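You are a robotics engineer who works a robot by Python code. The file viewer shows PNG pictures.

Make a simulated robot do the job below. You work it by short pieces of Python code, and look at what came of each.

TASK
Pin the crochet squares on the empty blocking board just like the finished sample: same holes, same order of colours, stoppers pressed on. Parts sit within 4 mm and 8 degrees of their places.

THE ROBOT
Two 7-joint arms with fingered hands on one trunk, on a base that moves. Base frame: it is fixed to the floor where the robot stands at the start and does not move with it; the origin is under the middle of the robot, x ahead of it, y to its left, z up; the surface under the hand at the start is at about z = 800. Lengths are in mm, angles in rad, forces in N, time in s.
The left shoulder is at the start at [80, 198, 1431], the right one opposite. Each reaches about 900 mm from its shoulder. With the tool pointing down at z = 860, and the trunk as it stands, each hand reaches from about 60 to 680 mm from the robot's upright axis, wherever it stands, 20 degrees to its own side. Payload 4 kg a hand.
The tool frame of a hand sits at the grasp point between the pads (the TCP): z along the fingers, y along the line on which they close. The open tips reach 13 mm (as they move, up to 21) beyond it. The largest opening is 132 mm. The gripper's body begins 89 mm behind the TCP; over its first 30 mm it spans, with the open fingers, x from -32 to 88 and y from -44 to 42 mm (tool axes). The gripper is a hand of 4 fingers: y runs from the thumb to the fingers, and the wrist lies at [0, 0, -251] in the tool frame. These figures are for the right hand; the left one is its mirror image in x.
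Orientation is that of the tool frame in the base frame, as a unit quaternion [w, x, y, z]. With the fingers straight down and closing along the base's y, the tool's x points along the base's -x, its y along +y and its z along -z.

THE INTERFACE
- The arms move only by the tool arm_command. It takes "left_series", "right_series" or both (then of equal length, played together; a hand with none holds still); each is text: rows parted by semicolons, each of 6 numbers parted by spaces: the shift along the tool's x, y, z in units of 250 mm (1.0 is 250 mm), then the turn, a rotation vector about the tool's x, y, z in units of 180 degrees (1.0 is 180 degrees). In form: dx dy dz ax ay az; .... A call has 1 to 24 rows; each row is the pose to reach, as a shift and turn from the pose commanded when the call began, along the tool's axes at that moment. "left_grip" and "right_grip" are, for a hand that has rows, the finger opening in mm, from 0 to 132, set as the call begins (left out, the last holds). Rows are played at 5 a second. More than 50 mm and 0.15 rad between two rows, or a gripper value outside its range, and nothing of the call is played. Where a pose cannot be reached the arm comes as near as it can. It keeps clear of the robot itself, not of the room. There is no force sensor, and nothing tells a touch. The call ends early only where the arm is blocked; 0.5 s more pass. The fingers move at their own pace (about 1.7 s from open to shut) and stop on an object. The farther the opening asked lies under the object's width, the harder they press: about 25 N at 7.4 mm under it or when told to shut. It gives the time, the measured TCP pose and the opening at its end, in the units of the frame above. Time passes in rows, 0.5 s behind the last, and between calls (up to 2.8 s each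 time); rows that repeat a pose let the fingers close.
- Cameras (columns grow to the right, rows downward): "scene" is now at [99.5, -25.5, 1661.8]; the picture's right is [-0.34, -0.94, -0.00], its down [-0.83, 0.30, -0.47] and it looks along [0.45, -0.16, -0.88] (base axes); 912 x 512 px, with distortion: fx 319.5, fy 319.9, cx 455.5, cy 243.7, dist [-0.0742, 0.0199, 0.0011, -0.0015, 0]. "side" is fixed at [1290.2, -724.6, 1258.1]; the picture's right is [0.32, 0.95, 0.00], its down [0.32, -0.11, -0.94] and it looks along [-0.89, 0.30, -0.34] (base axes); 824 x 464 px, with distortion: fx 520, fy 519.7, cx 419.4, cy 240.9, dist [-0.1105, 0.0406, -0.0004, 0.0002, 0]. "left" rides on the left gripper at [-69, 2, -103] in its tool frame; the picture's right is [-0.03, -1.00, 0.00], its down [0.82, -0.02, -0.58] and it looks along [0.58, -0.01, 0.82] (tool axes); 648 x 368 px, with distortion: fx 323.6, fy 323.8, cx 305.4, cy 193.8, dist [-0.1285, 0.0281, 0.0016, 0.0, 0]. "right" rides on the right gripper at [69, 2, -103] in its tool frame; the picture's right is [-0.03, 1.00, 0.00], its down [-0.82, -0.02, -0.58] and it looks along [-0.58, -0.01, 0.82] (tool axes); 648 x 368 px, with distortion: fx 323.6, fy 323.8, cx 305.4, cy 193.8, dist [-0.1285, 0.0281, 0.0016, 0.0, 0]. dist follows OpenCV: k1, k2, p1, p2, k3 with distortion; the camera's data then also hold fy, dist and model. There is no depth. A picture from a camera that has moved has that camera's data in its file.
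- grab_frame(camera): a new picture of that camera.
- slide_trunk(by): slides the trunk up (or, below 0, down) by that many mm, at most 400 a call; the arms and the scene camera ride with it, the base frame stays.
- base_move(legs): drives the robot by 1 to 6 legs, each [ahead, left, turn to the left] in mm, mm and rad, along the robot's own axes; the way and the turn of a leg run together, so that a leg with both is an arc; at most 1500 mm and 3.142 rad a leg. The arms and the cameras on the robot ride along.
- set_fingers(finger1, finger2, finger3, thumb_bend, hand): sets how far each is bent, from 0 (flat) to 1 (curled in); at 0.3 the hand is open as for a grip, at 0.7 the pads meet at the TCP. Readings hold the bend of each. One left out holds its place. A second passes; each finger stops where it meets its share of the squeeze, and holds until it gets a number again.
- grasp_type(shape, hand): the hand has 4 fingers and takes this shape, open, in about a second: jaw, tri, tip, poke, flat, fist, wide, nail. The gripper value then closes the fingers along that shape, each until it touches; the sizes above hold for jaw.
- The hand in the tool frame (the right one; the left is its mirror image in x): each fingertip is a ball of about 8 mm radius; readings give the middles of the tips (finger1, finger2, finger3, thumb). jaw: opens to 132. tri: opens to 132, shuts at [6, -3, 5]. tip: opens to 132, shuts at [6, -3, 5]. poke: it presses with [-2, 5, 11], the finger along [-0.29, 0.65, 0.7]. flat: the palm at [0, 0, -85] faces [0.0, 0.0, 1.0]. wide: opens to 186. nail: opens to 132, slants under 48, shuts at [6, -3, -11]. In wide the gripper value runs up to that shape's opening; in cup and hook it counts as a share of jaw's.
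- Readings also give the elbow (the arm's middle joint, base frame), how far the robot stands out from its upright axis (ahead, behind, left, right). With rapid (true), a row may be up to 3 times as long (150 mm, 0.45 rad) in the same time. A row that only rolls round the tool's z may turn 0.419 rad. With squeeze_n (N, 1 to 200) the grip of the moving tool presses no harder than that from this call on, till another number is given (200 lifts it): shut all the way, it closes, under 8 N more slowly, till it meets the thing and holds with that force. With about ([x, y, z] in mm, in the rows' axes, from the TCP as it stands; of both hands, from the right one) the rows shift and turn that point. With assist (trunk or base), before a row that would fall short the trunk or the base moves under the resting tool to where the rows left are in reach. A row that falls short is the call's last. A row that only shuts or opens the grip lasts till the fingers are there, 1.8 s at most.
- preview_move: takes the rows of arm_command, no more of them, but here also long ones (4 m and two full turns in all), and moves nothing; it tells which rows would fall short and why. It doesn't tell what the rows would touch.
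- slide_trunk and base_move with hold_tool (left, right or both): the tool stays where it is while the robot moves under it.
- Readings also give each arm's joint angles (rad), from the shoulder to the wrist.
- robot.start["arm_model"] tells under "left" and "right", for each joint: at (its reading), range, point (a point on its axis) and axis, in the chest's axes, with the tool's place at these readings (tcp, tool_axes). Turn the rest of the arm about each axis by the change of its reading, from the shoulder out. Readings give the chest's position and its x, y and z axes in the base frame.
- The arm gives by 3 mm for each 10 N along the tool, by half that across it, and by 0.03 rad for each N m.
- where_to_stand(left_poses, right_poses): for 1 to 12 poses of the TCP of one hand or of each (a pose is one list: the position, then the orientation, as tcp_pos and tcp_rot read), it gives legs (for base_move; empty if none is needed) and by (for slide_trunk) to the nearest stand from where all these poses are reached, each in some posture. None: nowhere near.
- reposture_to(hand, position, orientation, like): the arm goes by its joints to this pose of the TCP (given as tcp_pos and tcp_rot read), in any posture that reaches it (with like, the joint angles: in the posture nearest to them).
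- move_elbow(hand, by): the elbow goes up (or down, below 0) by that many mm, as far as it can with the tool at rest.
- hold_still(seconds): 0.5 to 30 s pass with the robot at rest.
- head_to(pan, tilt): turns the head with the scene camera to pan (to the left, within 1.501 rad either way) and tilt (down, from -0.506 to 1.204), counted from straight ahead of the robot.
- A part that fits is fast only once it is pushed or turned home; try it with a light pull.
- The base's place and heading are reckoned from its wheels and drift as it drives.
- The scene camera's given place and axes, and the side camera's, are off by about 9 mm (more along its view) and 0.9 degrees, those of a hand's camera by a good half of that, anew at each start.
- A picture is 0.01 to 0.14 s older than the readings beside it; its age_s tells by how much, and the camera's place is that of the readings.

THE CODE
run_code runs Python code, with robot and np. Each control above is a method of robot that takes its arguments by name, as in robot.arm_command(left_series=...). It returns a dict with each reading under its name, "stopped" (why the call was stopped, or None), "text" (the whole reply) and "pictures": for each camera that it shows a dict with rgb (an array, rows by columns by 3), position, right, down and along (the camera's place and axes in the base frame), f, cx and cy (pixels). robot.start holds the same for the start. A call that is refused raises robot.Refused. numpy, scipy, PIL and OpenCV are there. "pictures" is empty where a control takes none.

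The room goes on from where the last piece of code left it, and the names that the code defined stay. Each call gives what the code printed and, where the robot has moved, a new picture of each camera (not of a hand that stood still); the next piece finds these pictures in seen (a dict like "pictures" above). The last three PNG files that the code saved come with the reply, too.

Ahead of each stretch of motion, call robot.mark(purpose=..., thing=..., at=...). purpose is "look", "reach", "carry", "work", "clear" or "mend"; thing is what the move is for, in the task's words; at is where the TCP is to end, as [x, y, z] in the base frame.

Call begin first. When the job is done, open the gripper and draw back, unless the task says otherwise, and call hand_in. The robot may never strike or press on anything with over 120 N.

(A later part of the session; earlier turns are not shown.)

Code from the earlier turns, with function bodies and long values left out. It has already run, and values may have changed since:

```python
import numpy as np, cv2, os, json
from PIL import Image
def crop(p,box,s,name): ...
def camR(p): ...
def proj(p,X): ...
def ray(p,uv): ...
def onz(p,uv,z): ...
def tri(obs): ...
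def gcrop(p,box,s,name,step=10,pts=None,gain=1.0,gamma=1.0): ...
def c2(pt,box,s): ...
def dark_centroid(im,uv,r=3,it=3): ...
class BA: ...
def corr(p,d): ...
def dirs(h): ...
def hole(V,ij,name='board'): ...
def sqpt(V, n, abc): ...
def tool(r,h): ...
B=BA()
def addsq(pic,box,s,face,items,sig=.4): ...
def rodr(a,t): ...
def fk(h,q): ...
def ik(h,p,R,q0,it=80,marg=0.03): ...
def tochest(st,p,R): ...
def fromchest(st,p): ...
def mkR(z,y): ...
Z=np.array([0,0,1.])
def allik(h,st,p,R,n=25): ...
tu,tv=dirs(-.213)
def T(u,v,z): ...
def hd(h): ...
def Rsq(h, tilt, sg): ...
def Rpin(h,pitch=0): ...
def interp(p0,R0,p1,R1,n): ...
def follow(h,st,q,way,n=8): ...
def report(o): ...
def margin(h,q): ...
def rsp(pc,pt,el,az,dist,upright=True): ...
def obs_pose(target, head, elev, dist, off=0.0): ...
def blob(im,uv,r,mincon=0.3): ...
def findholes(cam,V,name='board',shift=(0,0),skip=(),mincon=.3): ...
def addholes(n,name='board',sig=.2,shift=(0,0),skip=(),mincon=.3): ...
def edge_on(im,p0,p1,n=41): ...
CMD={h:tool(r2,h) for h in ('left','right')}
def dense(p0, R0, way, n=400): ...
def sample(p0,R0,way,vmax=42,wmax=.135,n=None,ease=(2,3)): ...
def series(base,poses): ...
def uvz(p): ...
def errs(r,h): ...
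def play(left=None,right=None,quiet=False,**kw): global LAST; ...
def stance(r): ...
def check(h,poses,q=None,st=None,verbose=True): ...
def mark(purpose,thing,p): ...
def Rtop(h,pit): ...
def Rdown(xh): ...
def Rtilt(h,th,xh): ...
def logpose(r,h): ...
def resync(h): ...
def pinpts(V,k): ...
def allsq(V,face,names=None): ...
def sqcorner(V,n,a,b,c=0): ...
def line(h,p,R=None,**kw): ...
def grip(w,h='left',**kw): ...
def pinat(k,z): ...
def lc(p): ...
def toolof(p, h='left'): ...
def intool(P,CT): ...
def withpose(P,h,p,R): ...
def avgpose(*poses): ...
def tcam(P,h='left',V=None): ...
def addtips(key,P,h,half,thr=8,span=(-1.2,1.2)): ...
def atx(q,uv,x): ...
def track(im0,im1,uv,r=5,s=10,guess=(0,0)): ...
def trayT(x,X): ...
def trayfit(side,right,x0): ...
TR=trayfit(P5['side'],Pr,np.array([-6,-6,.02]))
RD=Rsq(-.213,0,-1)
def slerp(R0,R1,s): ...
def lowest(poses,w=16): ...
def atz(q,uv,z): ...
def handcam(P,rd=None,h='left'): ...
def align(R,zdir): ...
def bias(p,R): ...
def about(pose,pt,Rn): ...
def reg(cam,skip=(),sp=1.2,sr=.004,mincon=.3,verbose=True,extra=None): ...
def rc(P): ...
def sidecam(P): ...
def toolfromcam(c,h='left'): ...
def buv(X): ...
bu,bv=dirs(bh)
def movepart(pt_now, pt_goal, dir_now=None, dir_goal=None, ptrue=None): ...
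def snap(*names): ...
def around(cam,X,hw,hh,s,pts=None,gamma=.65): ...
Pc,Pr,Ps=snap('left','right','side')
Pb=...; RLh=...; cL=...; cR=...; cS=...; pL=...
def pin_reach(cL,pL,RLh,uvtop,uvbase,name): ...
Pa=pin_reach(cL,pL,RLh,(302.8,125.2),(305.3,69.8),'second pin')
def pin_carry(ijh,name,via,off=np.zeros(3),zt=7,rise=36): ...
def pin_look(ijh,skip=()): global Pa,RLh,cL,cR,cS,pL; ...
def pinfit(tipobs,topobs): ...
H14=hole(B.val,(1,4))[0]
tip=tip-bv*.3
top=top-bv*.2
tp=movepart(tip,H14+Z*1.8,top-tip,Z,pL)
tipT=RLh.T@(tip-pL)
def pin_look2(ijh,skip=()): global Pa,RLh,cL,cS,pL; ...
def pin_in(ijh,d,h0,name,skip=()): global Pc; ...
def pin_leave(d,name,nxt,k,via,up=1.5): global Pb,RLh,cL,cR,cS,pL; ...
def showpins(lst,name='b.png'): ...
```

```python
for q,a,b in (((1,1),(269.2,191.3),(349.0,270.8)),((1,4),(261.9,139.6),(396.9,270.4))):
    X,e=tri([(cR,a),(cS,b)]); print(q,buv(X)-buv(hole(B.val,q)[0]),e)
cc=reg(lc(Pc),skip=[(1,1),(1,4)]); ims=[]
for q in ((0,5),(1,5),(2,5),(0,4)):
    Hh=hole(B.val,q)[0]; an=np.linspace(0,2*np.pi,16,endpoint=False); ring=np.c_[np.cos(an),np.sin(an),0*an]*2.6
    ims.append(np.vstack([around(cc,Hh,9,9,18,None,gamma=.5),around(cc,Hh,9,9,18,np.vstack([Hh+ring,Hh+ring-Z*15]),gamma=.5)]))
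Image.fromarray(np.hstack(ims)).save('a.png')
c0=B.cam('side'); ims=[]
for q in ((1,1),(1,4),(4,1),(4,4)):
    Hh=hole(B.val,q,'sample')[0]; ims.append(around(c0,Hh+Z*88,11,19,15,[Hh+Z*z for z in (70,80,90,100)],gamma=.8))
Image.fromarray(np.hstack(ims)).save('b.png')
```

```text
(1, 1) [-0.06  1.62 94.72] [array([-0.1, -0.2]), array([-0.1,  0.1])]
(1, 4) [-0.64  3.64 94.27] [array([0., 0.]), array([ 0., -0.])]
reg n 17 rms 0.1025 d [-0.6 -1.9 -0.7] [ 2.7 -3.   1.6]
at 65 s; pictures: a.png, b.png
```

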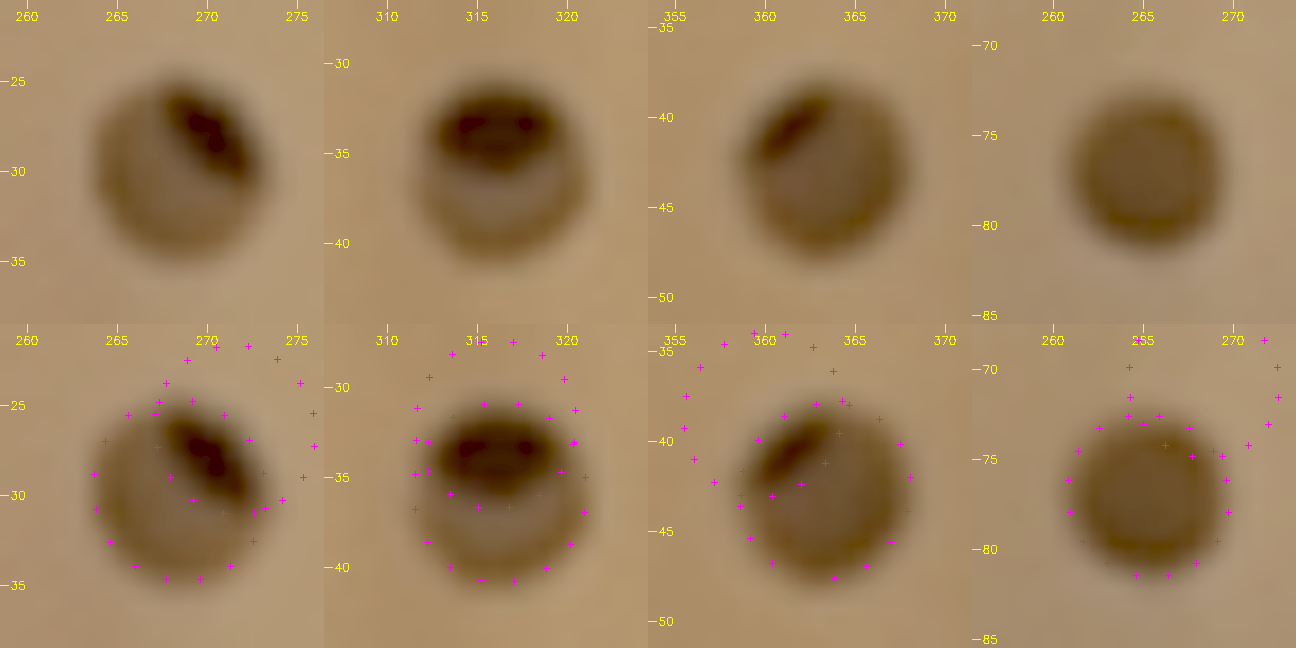

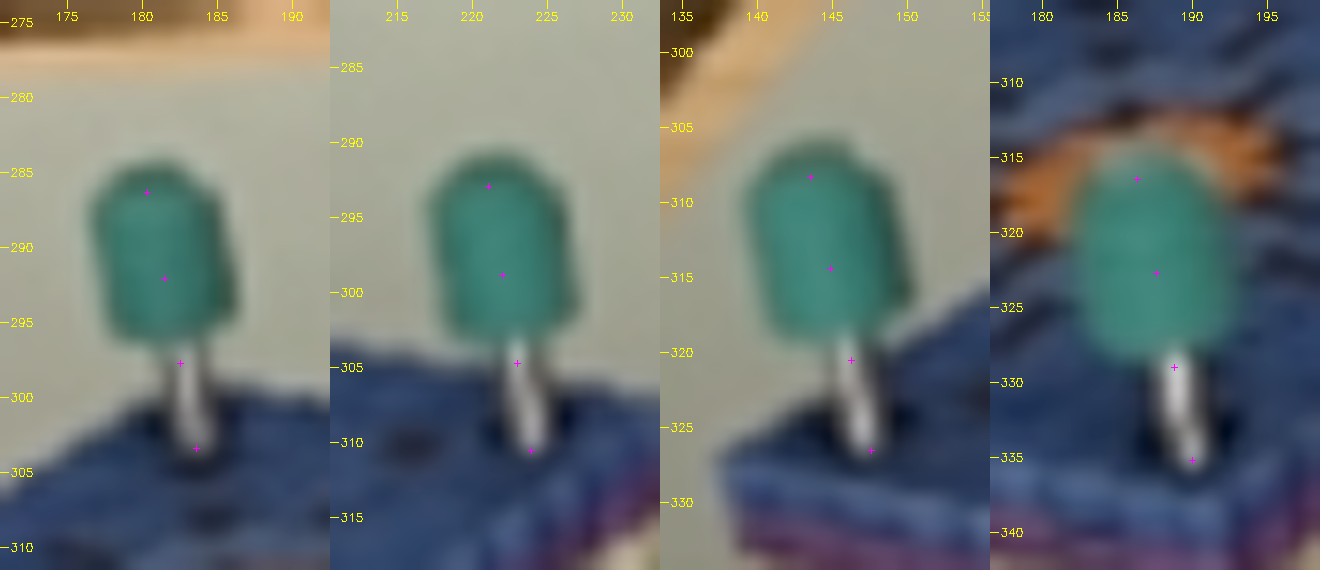

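```python
PAIR=np.array([-17.4,0,5.])
Pa=pin_reach(cL,pL,RLh,(289.8,135.3),(302.8,71.4),'third pin')
```

```text
top [-12.05   6.08  28.26] base [-16.92   2.27 119.28] lean 4.120344759381602
t=66.4 left uvz [392.9  89.  909.8] err [-1.  -0.4  0.5] [-2.  0.  2.] w 17.1 q [0.777, -0.386, 0.737, 1.573, 2.253, 2.361, -1.663] chest 1391.2
at 66 s; pictures: scene, left, side, a.png
```

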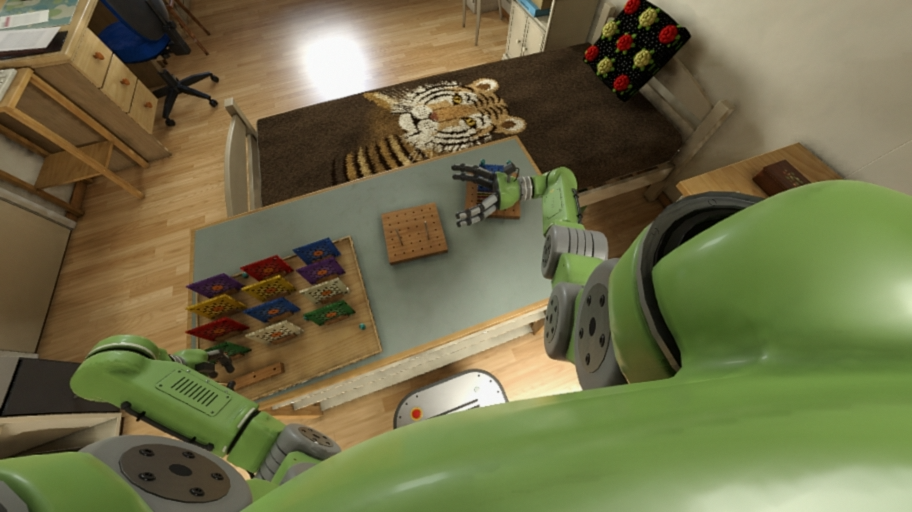

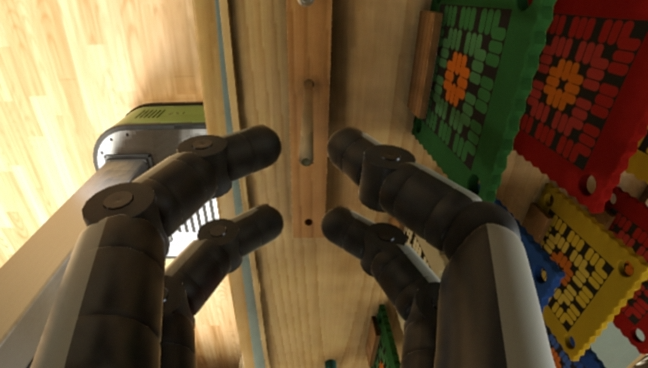

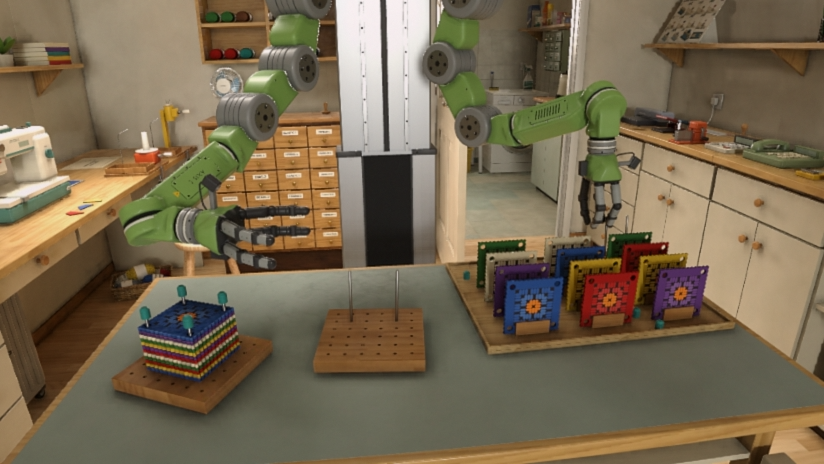

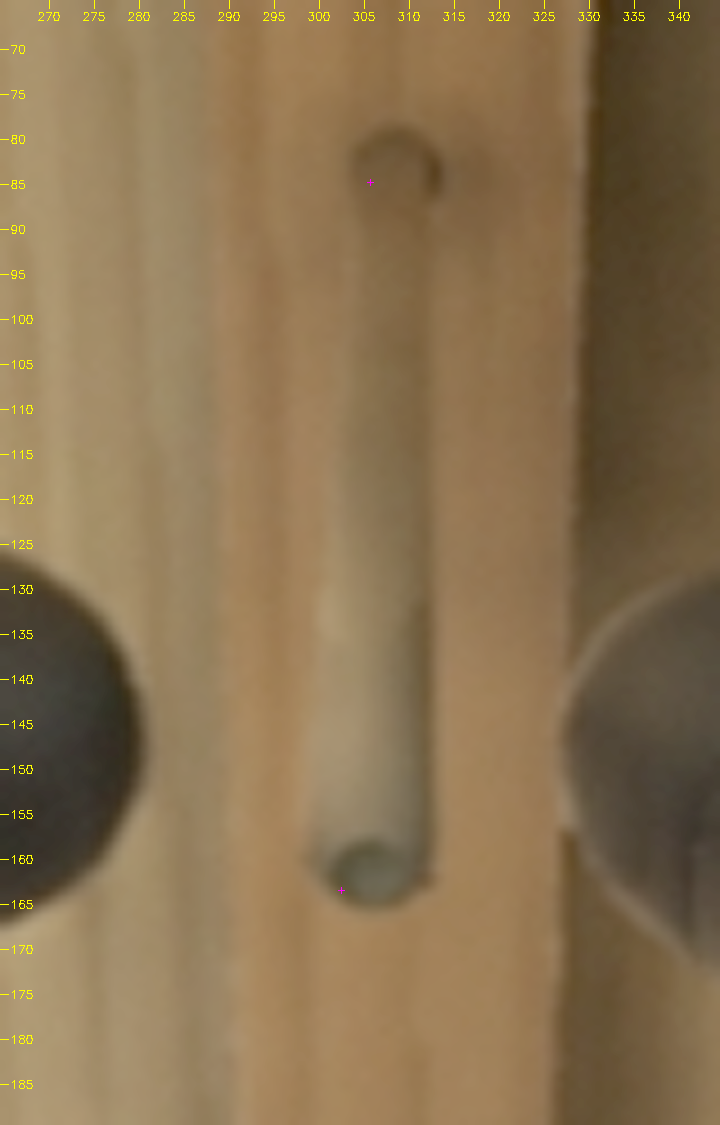

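```python
RF=Rdown(-.213+np.pi)
def pin_carry(ijh,name,via,Rend,off=np.zeros(3),zt=7,rise=36,go=True):
    global Pg
    r=grip(2.5,squeeze_n=5); print(r['left_fingertips'])
    Pg,=snap('left'); gcrop(Pg,(280,65,330,180),8,'c.png',5,gamma=.6)
    ft=np.array(r['left_fingertips'])
    if ft[0,1]-ft[3,1]<15.0: print('check the grip'); return None
    Hh=hole(B.val,ijh)[0]; tgt=Hh+Z*zt-Rend@np.array([-18,0,103.5])-off
    p,R=CMD['left']
    first=[(p-R[:,2]*d,R) for d in (2,8,16)]+[(p-R[:,2]*24,slerp(R,RD,.15))]
    q=first[-1][0]; way=[(q+Z*(rise-24),slerp(R,RD,.4))]+via+[(np.r_[tgt[:2],tgt[2]+18],Rend),(tgt,Rend)]
    pl=first+sample(*first[-1],way,vmax=44,wmax=.14,ease=(3,4)); print(len(pl))
    t=robot.preview_move(left_series=series(CMD['left'],pl[::2]+pl[-1:]))['text']
    if not t.startswith('every row'): print(t); return None
    mark('carry',name,tgt); return play(left=pl)
p,R=CMD['left']; r=play(left=[(p+R@[-.95,-.7,0],R)])
Pa,=snap('left'); gcrop(Pa,(280,65,330,180),8,'b.png',5,gamma=.6)
r=pin_carry((4,4),'third pin',[(T(425,-60,946),slerp(RD,RF,.25)),(T(435,-270,946),slerp(RD,RF,.6)),(T(620,-305,946),slerp(RD,RF,.9))],RF,off=T(0,2.5,0))
if r: pin_look((4,4),[(1,1),(1,4)])
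```

```text
t=66.9 left uvz [394.3  90.6 910. ] err [-0.3  0.3  0.6] [-2.  0.  2.] w 17.1 q [0.78, -0.382, 0.735, 1.569, 2.255, 2.36, -1.665] chest 1391.2
t=68.2 left uvz [394.5  90.8 909.6] err [-0.1  0.4  0.2] [-2.  0.  0.] w 0.2 q [0.78, -0.38, 0.735, 1.569, 2.257, 2.358, -1.663] chest 1391.2
[[-18.3, 8.7, 4.2], [17.5, 5.7, 4.5], [18.0, -5.3, 5.0], [-17.9, -7.6, 4.6]]
21
t=73.5 left uvz [ 684.6 -386.2  930.1] err [ 0.1  2.  -0.6] [-0.  2.  3.] w 0.1 q [-0.414, 0.744, 0.267, 0.597, 2.501, 1.962, -1.799] chest 1390.8
reg n 30 rms 0.09 d [-0.8  1.9  0.9] [ 2.8 -1.5 -1.6]
reg n 20 rms 0.08 d [ 0.3 -1.1  0.4] [-0.3 -1.1  0.8]
tool-cmd [ 1.14  2.56 -0.34]
nominal tip [0.73 0.07 6.59]
at 74 s; pictures: scene, left, side, b.png, c.png, a.png
```

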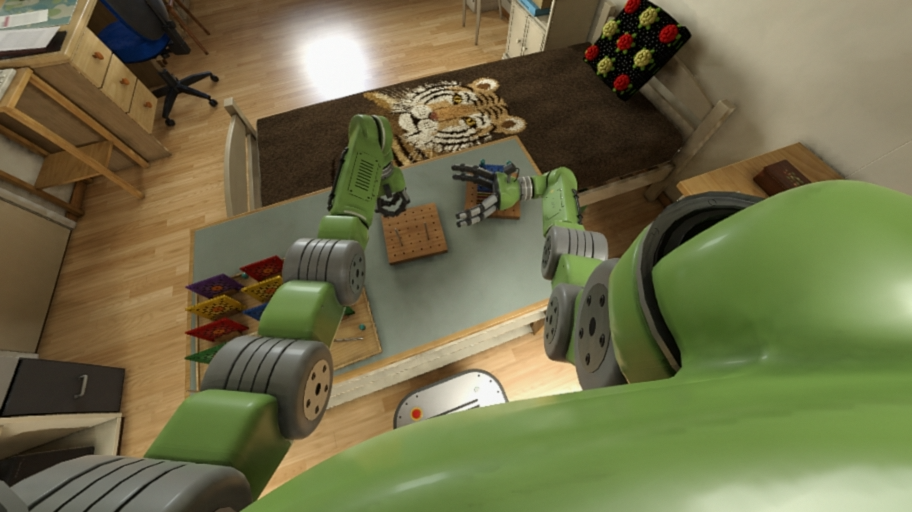

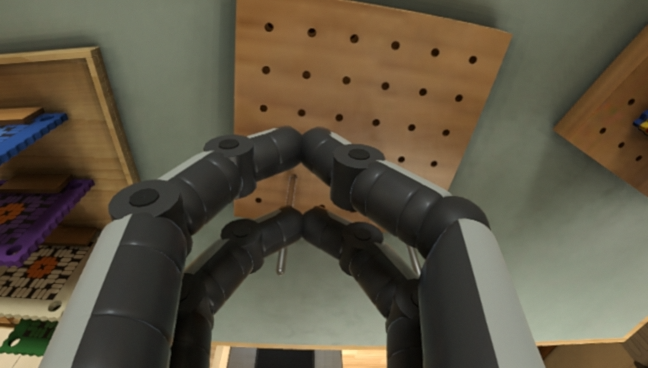

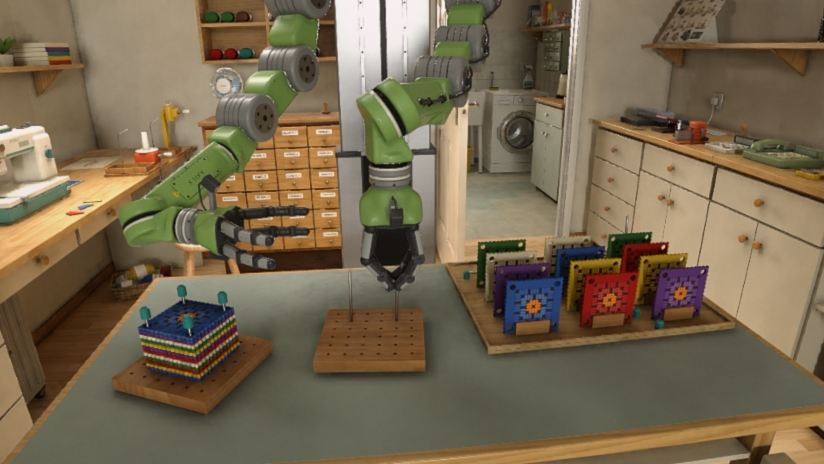

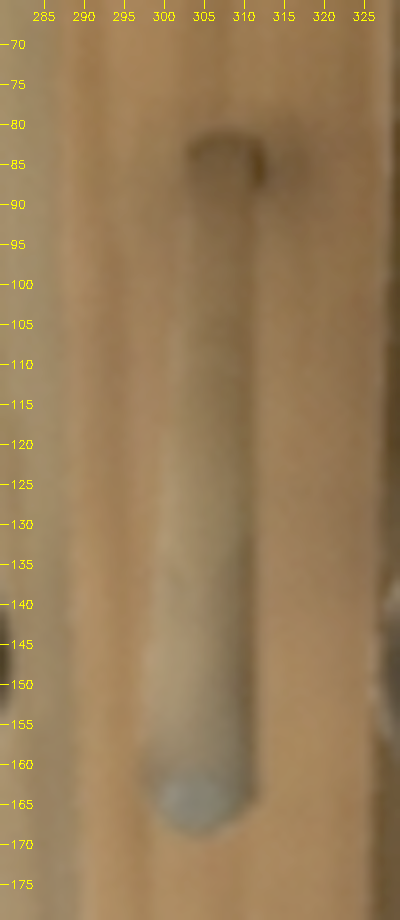

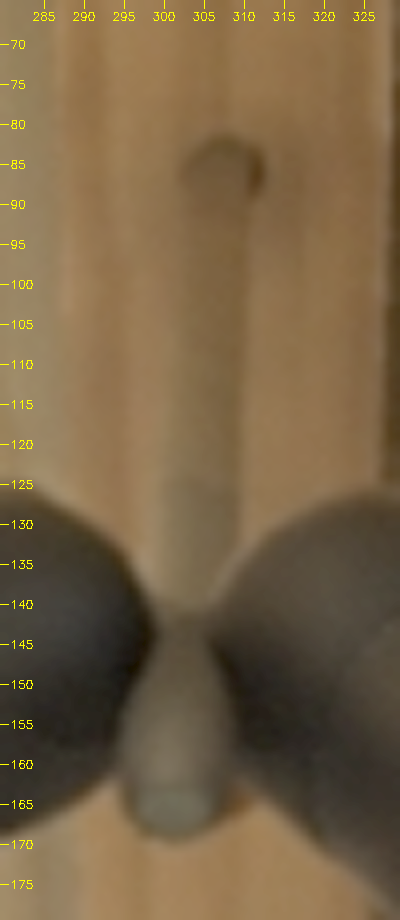

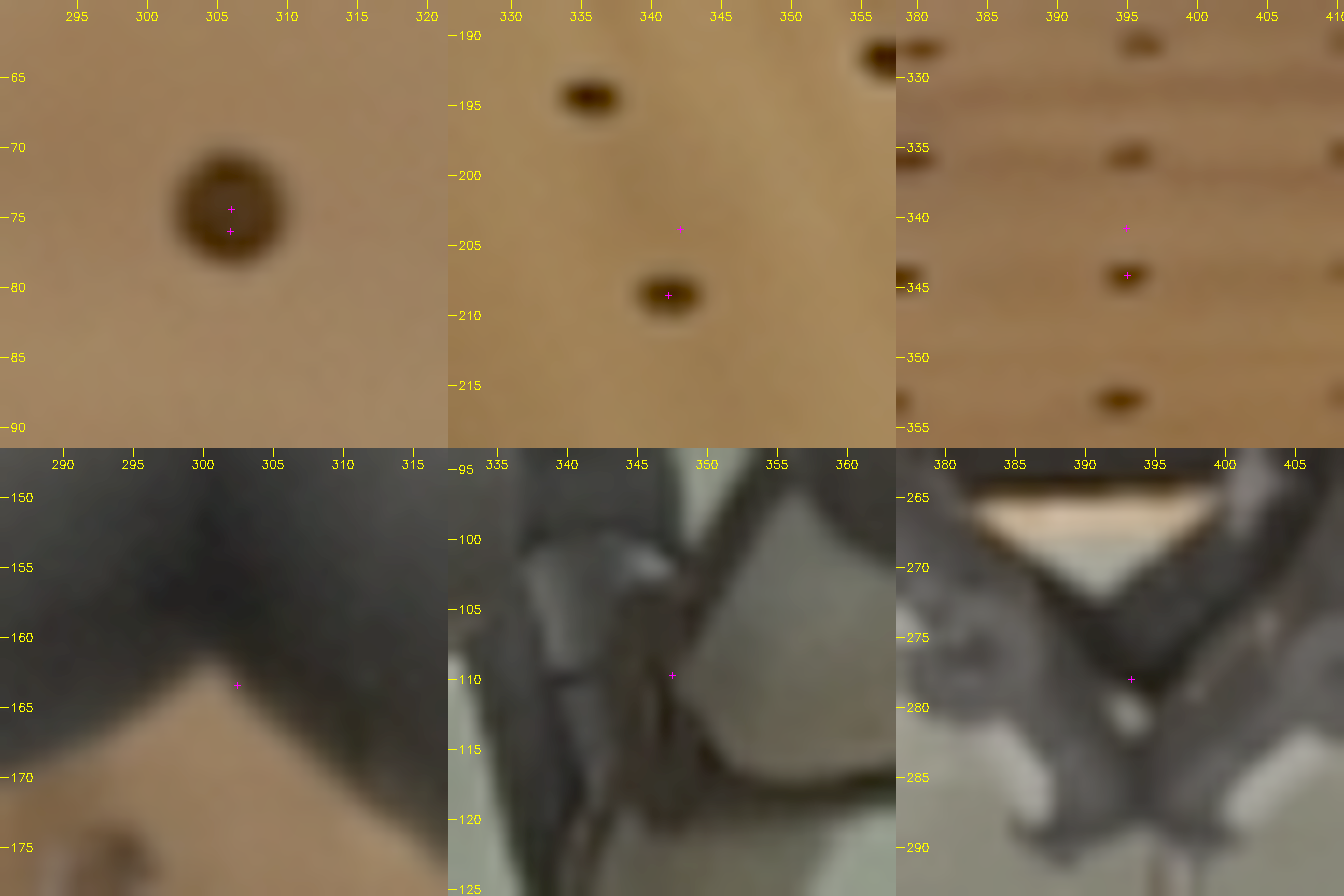

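```python
P7=dict(seen); Pr,=snap('right')
gcrop(P7['scene'],(300,295,400,385),11,'a.png',5,gamma=.8)
gcrop(P7['side'],(435,235,555,335),9,'b.png',5,gamma=.8)
gcrop(Pr,(0,20,330,220),4,'c.png',10,gamma=.7)
```

```text
at 74 s; pictures: a.png, b.png, c.png
```

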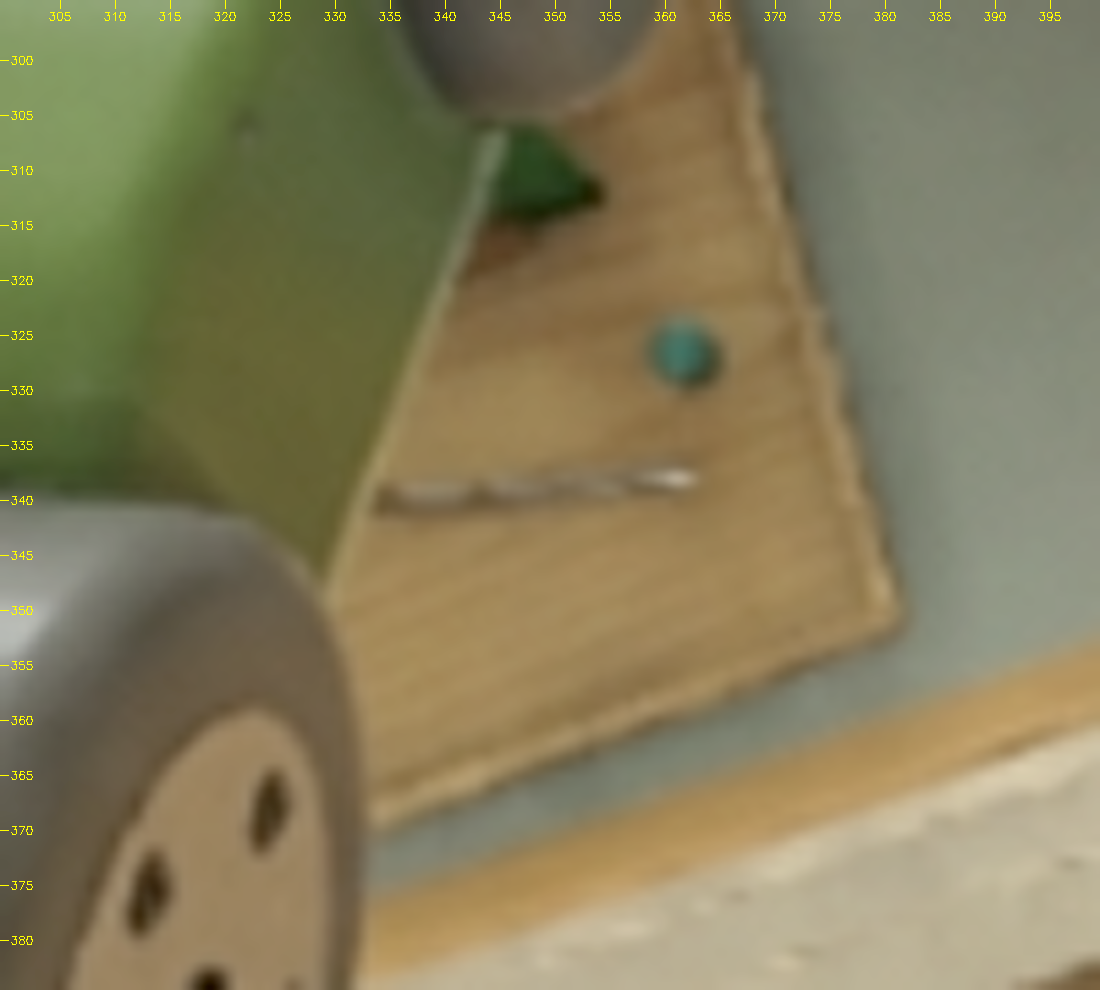

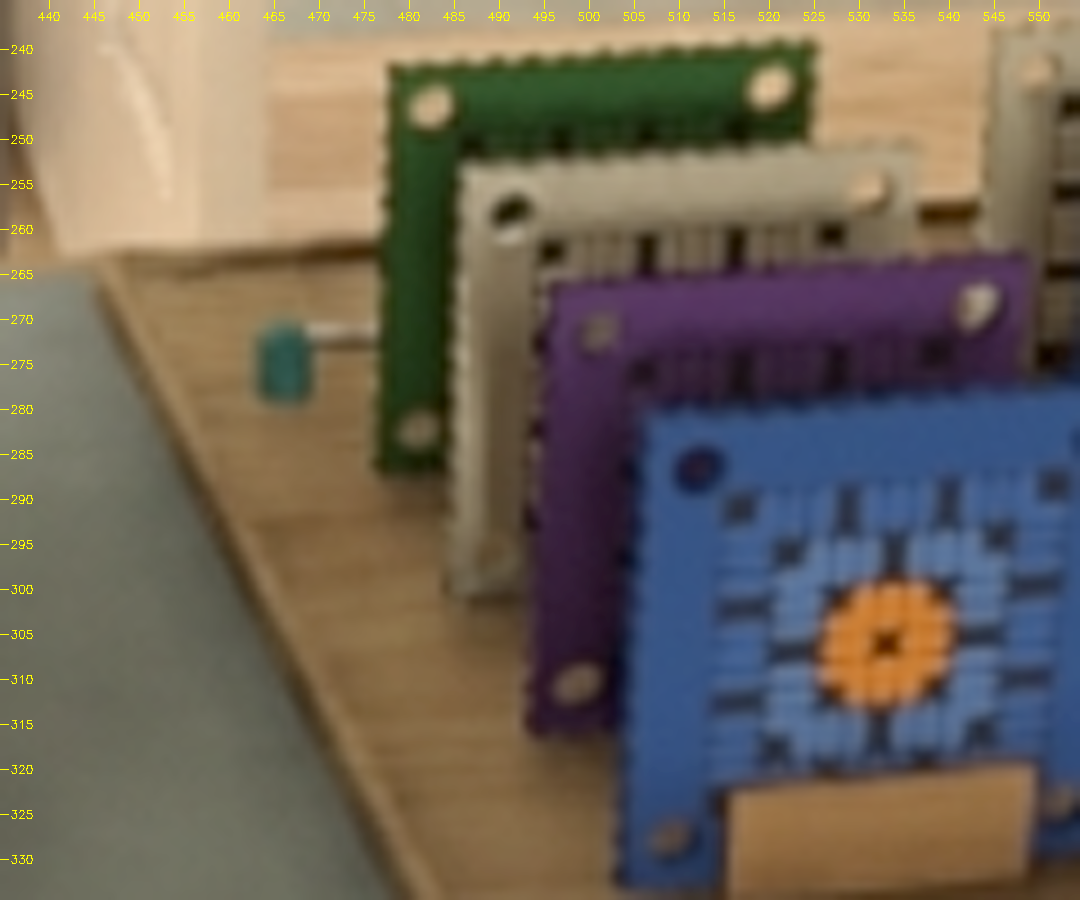

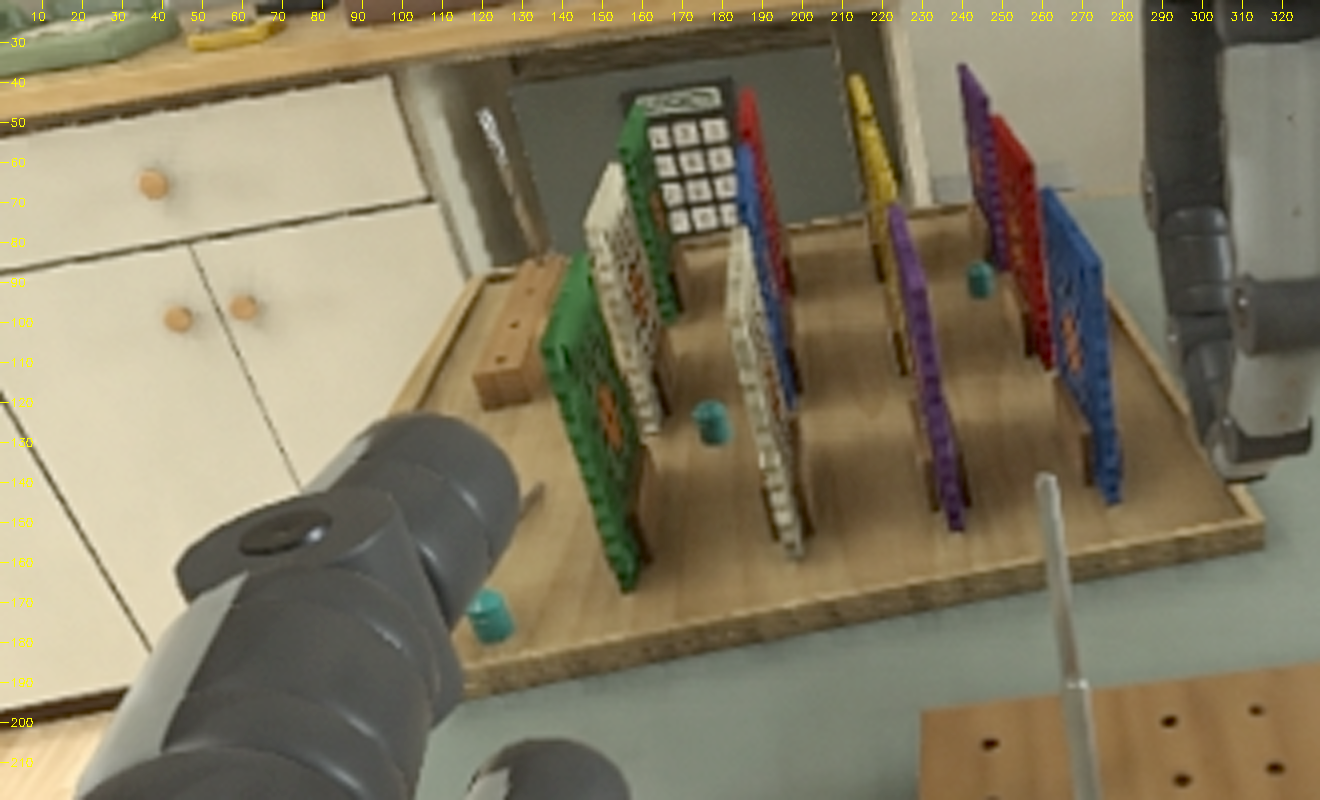

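```python
p,R=CMD['left']
pb=trayT(TR,pinpts(B.val,3)[0])[0]; hov=np.r_[pb[:2],945]-RD@np.array([-18,0,0.])-tv*1
way=[(T(650,-320,950),slerp(RF,RD,.1)),(T(500,-120,952),slerp(RF,RD,.55)),(T(420,90,950),slerp(RF,RD,.9)),(hov,RD)]
pl=sample(p,R,way,vmax=46,ease=(2,3)); print(len(pl))
t=robot.preview_move(left_series=series(CMD['left'],pl))['text']; print(t)
if t.startswith('every row'):
    mark('reach','fourth pin',hov); r=play(left=pl,left_grip=16); Pb,=snap('left'); cL,pL,RLh=handcam(Pb,r)
    gcrop(Pb,(270,50,340,160),9,'a.png',5,gamma=.6,pts=proj(cL,[pb,pb+Z*91]))
```

```text
15
every row is in reach
left fingertips at the last pose, as now bent (base frame): [[417.0, 78.0, 940.0], [410.0, 42.0, 941.0], [422.0, 40.0, 941.0], [429.0, 75.0, 941.0]]
t=77.6 left uvz [399.9 147.3 944.4] err [ 1.3  2.4 -0.6] [ 2. -4. -4.] w 14.6 q [0.876, -0.244, 0.913, 1.286, 2.126, 2.543, -1.902] chest 1389.2
at 78 s; pictures: scene, left, side, a.png
```

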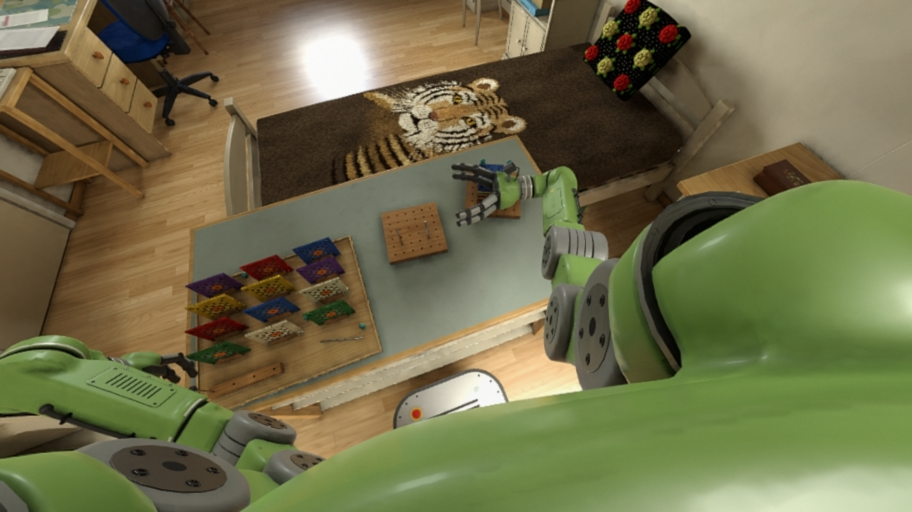

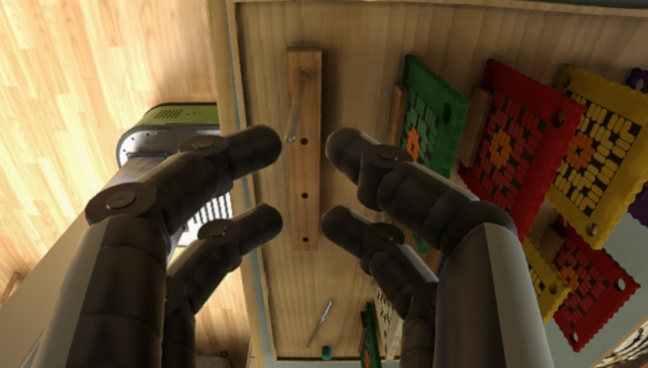

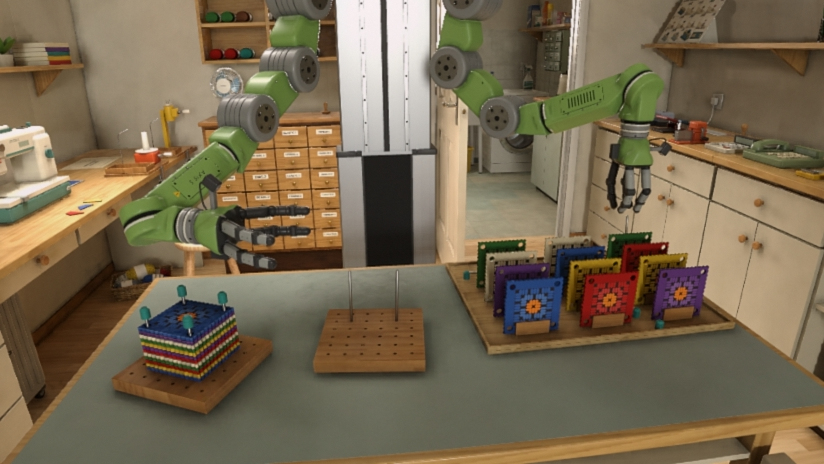

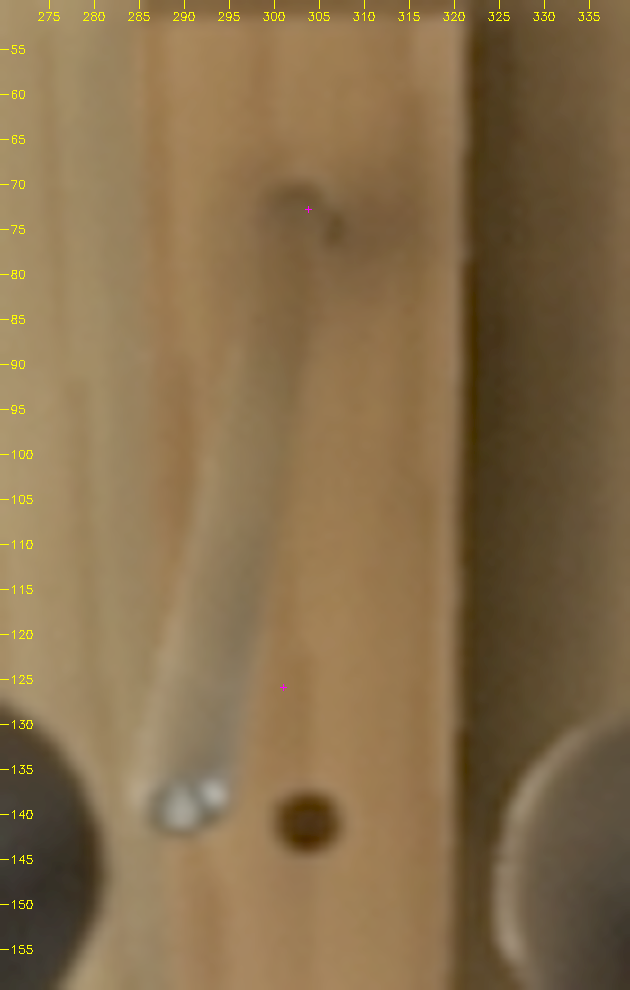

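```python
P8=dict(seen)
PAIR=np.array([-16.5,0.7,5.])
Pa=pin_reach(cL,pL,RLh,(289.8,139.3),(302.8,74.0),'fourth pin')
```

```text
top [-9.43  6.18 29.77] base [-14.8    2.27 120.8 ] lean 4.402172665958938
t=78.9 left uvz [393.1 140.2 907.3] err [-0.4  2.  -0.5] [-0.  1. -1.] w 14.6 q [0.871, -0.279, 0.747, 1.435, 2.288, 2.313, -1.726] chest 1389.2
at 79 s; pictures: scene, left, side, a.png
```

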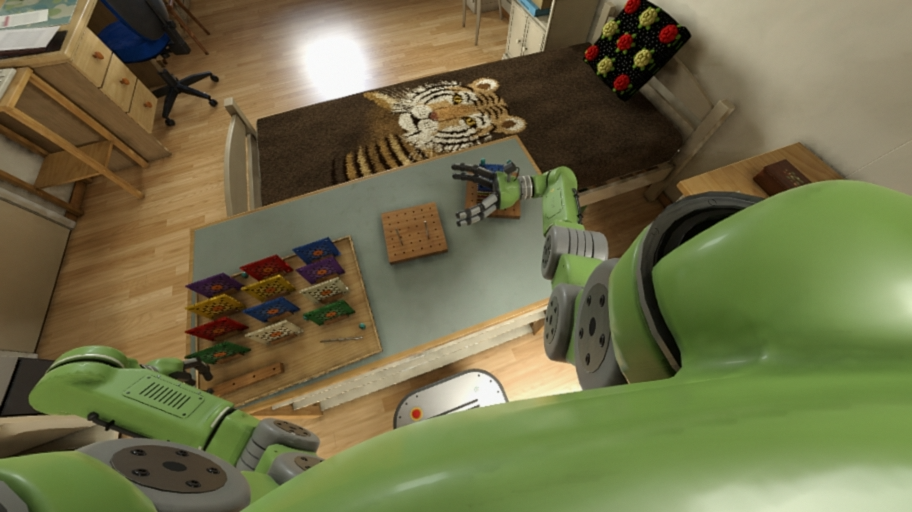

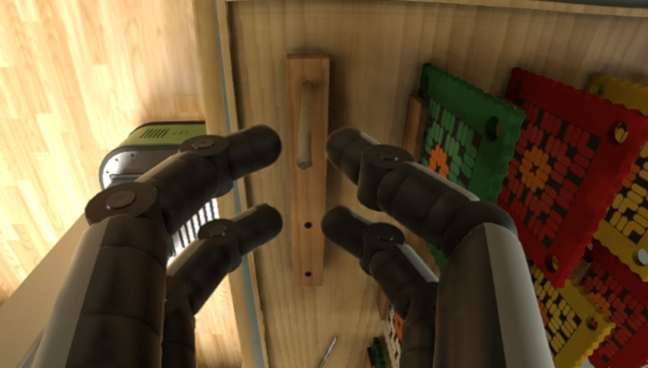

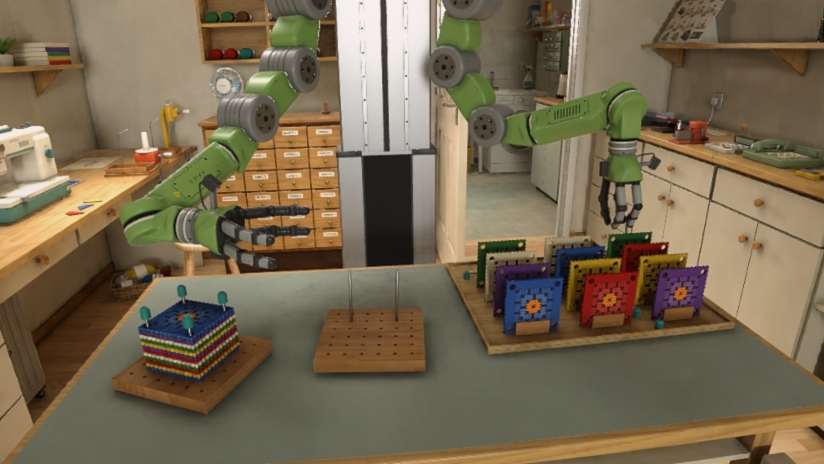

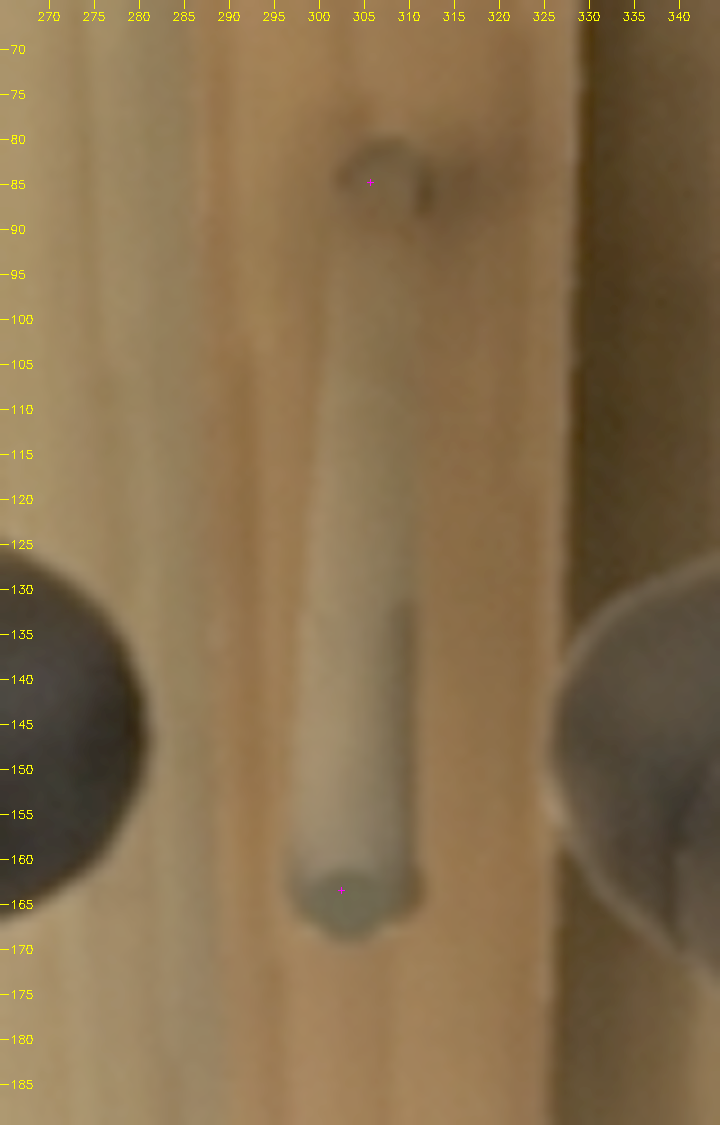

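```python
r=grip(2.5,squeeze_n=5); print(r['left_fingertips'])
Pg,=snap('left')
piv=CMD['left'][0]+CMD['left'][1]@np.array([-18,0,92.])
pu=about(CMD['left'],piv,RD); p=pu[0]-tu*.6
mark('carry','fourth pin',hole(B.val,(4,4))[0]+Z*110)
pl=line('left',p+Z*2,RD,vmax=4,wmax=.035,ease=(1,1))+[(p+Z*dz,RD) for dz in (7,14,21,26,28)]
r=play(left=pl); print(r['left_fingertips'])
Pd,=snap('left'); print(track(Pg['rgb'],Pd['rgb'],(303,165),6,10))
Image.fromarray(np.hstack([gcrop(P,(270,55,340,185),7,None,5,gamma=.6) for P in (Pg,Pd)])).save('a.png')
```

```text
t=79.9 left uvz [392.9 139.8 907.2] err [-0.5  1.6 -0.6] [-1.  4. -1.] w 0.0 q [0.871, -0.281, 0.747, 1.435, 2.288, 2.311, -1.726] chest 1389.1
[[-17.8, 8.7, 5.9], [17.4, 6.9, 4.5], [17.7, -6.2, 5.2], [-17.8, -7.8, 5.7]]
t=81.8 left uvz [395.8 144.3 936.7] err [-1.   0.8 -0.4] [ 4.  2. -2.] w 0.0 q [0.874, -0.248, 0.883, 1.307, 2.145, 2.515, -1.878] chest 1389.2
[[-17.8, 8.7, 5.9], [17.4, 6.9, 4.5], [18.3, -5.8, 5.4], [-17.8, -6.7, 6.0]]
(array([300.38, 164.15]), np.float32(0.94020116))
at 82 s; pictures: scene, left, side, a.png
```

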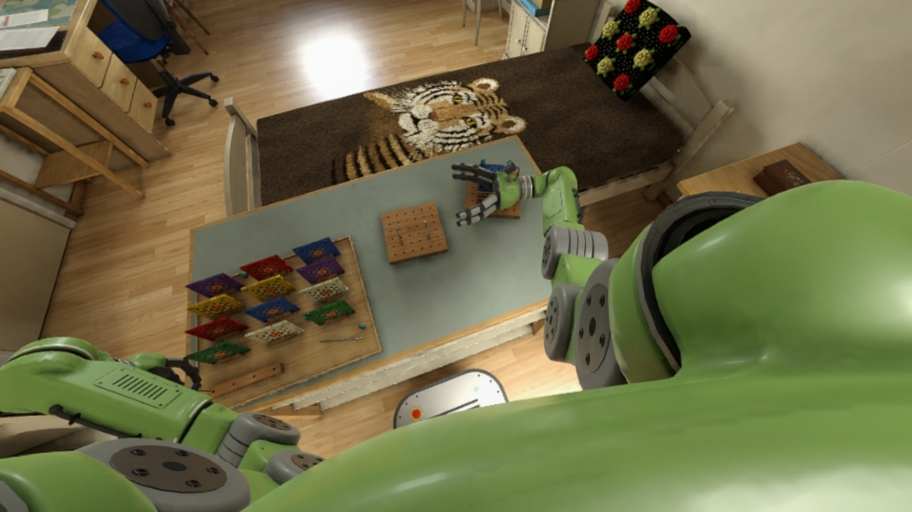

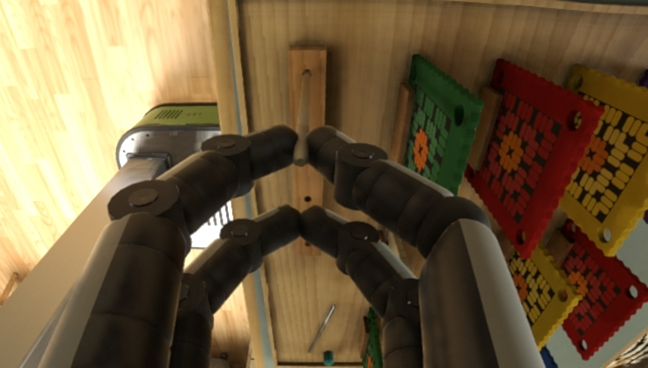

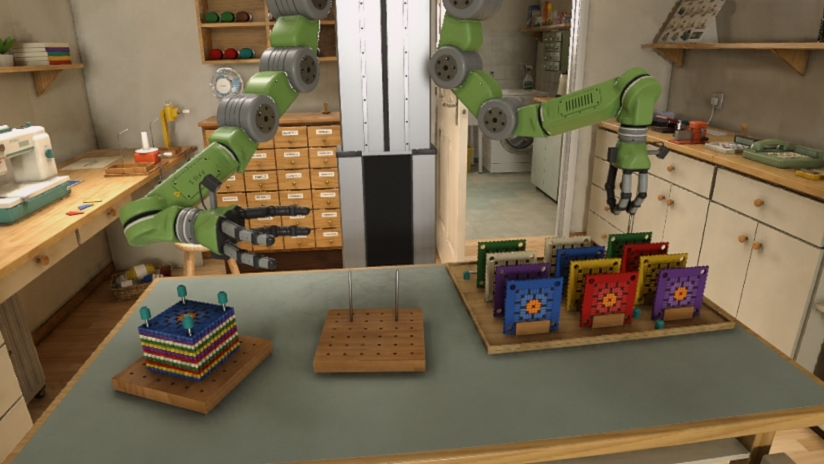

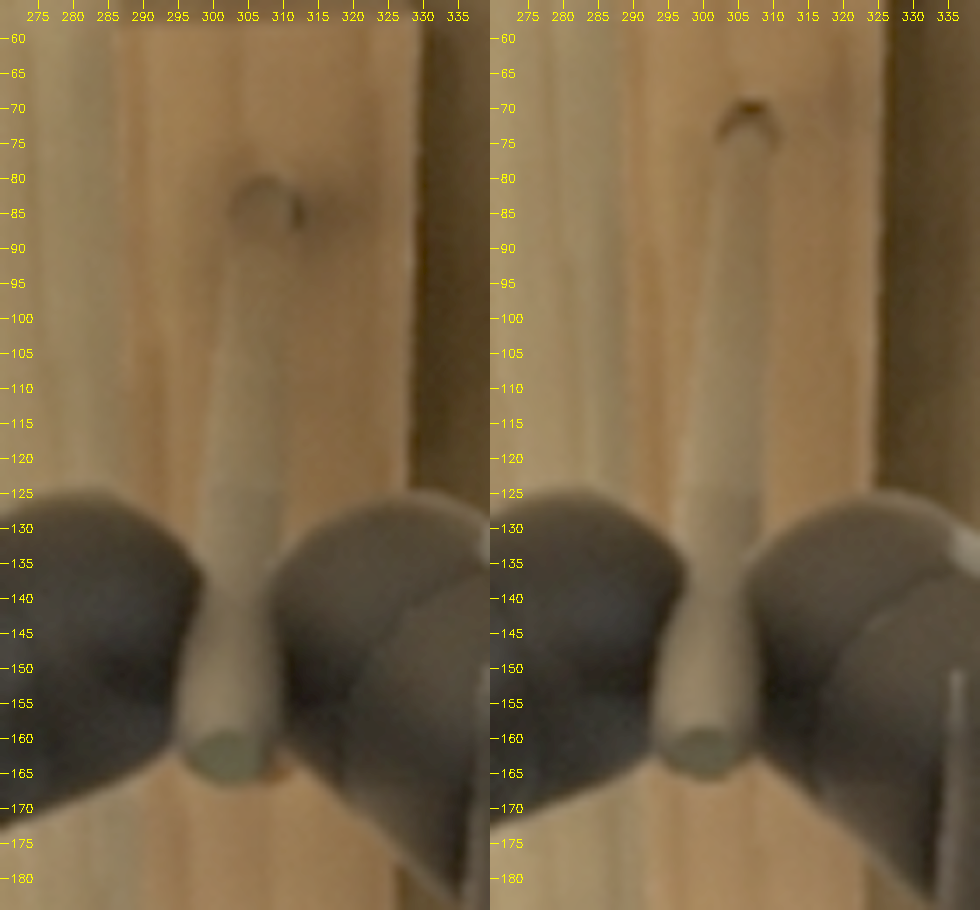

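```python
p,R=CMD['left']; pb0=trayT(TR,pinpts(B.val,0)[0])[0]
tgt=np.r_[pb0[:2],p[2]+1]-RD@np.array([-18,0,0.])-tv*1
r=play(left=line('left',tgt,vmax=32,ease=(3,3))); print(r['left_fingertips'])
Pe,=snap('left'); print(track(Pd['rgb'],Pe['rgb'],(301,162),6,10))
Image.fromarray(np.hstack([gcrop(P,(270,55,340,185),7,None,5,gamma=.6) for P in (Pd,Pe)])).save('a.png')
```

```text
t=83.7 left uvz [400.4  -5.  937.1] err [-1.4 -0.1 -1. ] [ 6. -2. -1.] w 0.0 q [0.529, -0.585, 0.915, 1.648, 2.075, 2.597, -1.599] chest 1387.4
[[-17.8, 8.7, 5.9], [17.4, 6.9, 4.5], [18.3, -5.8, 5.4], [-17.8, -6.7, 6.0]]
(array([301.06, 161.26]), np.float32(0.92929024))
at 84 s; pictures: scene, left, side, a.png
```

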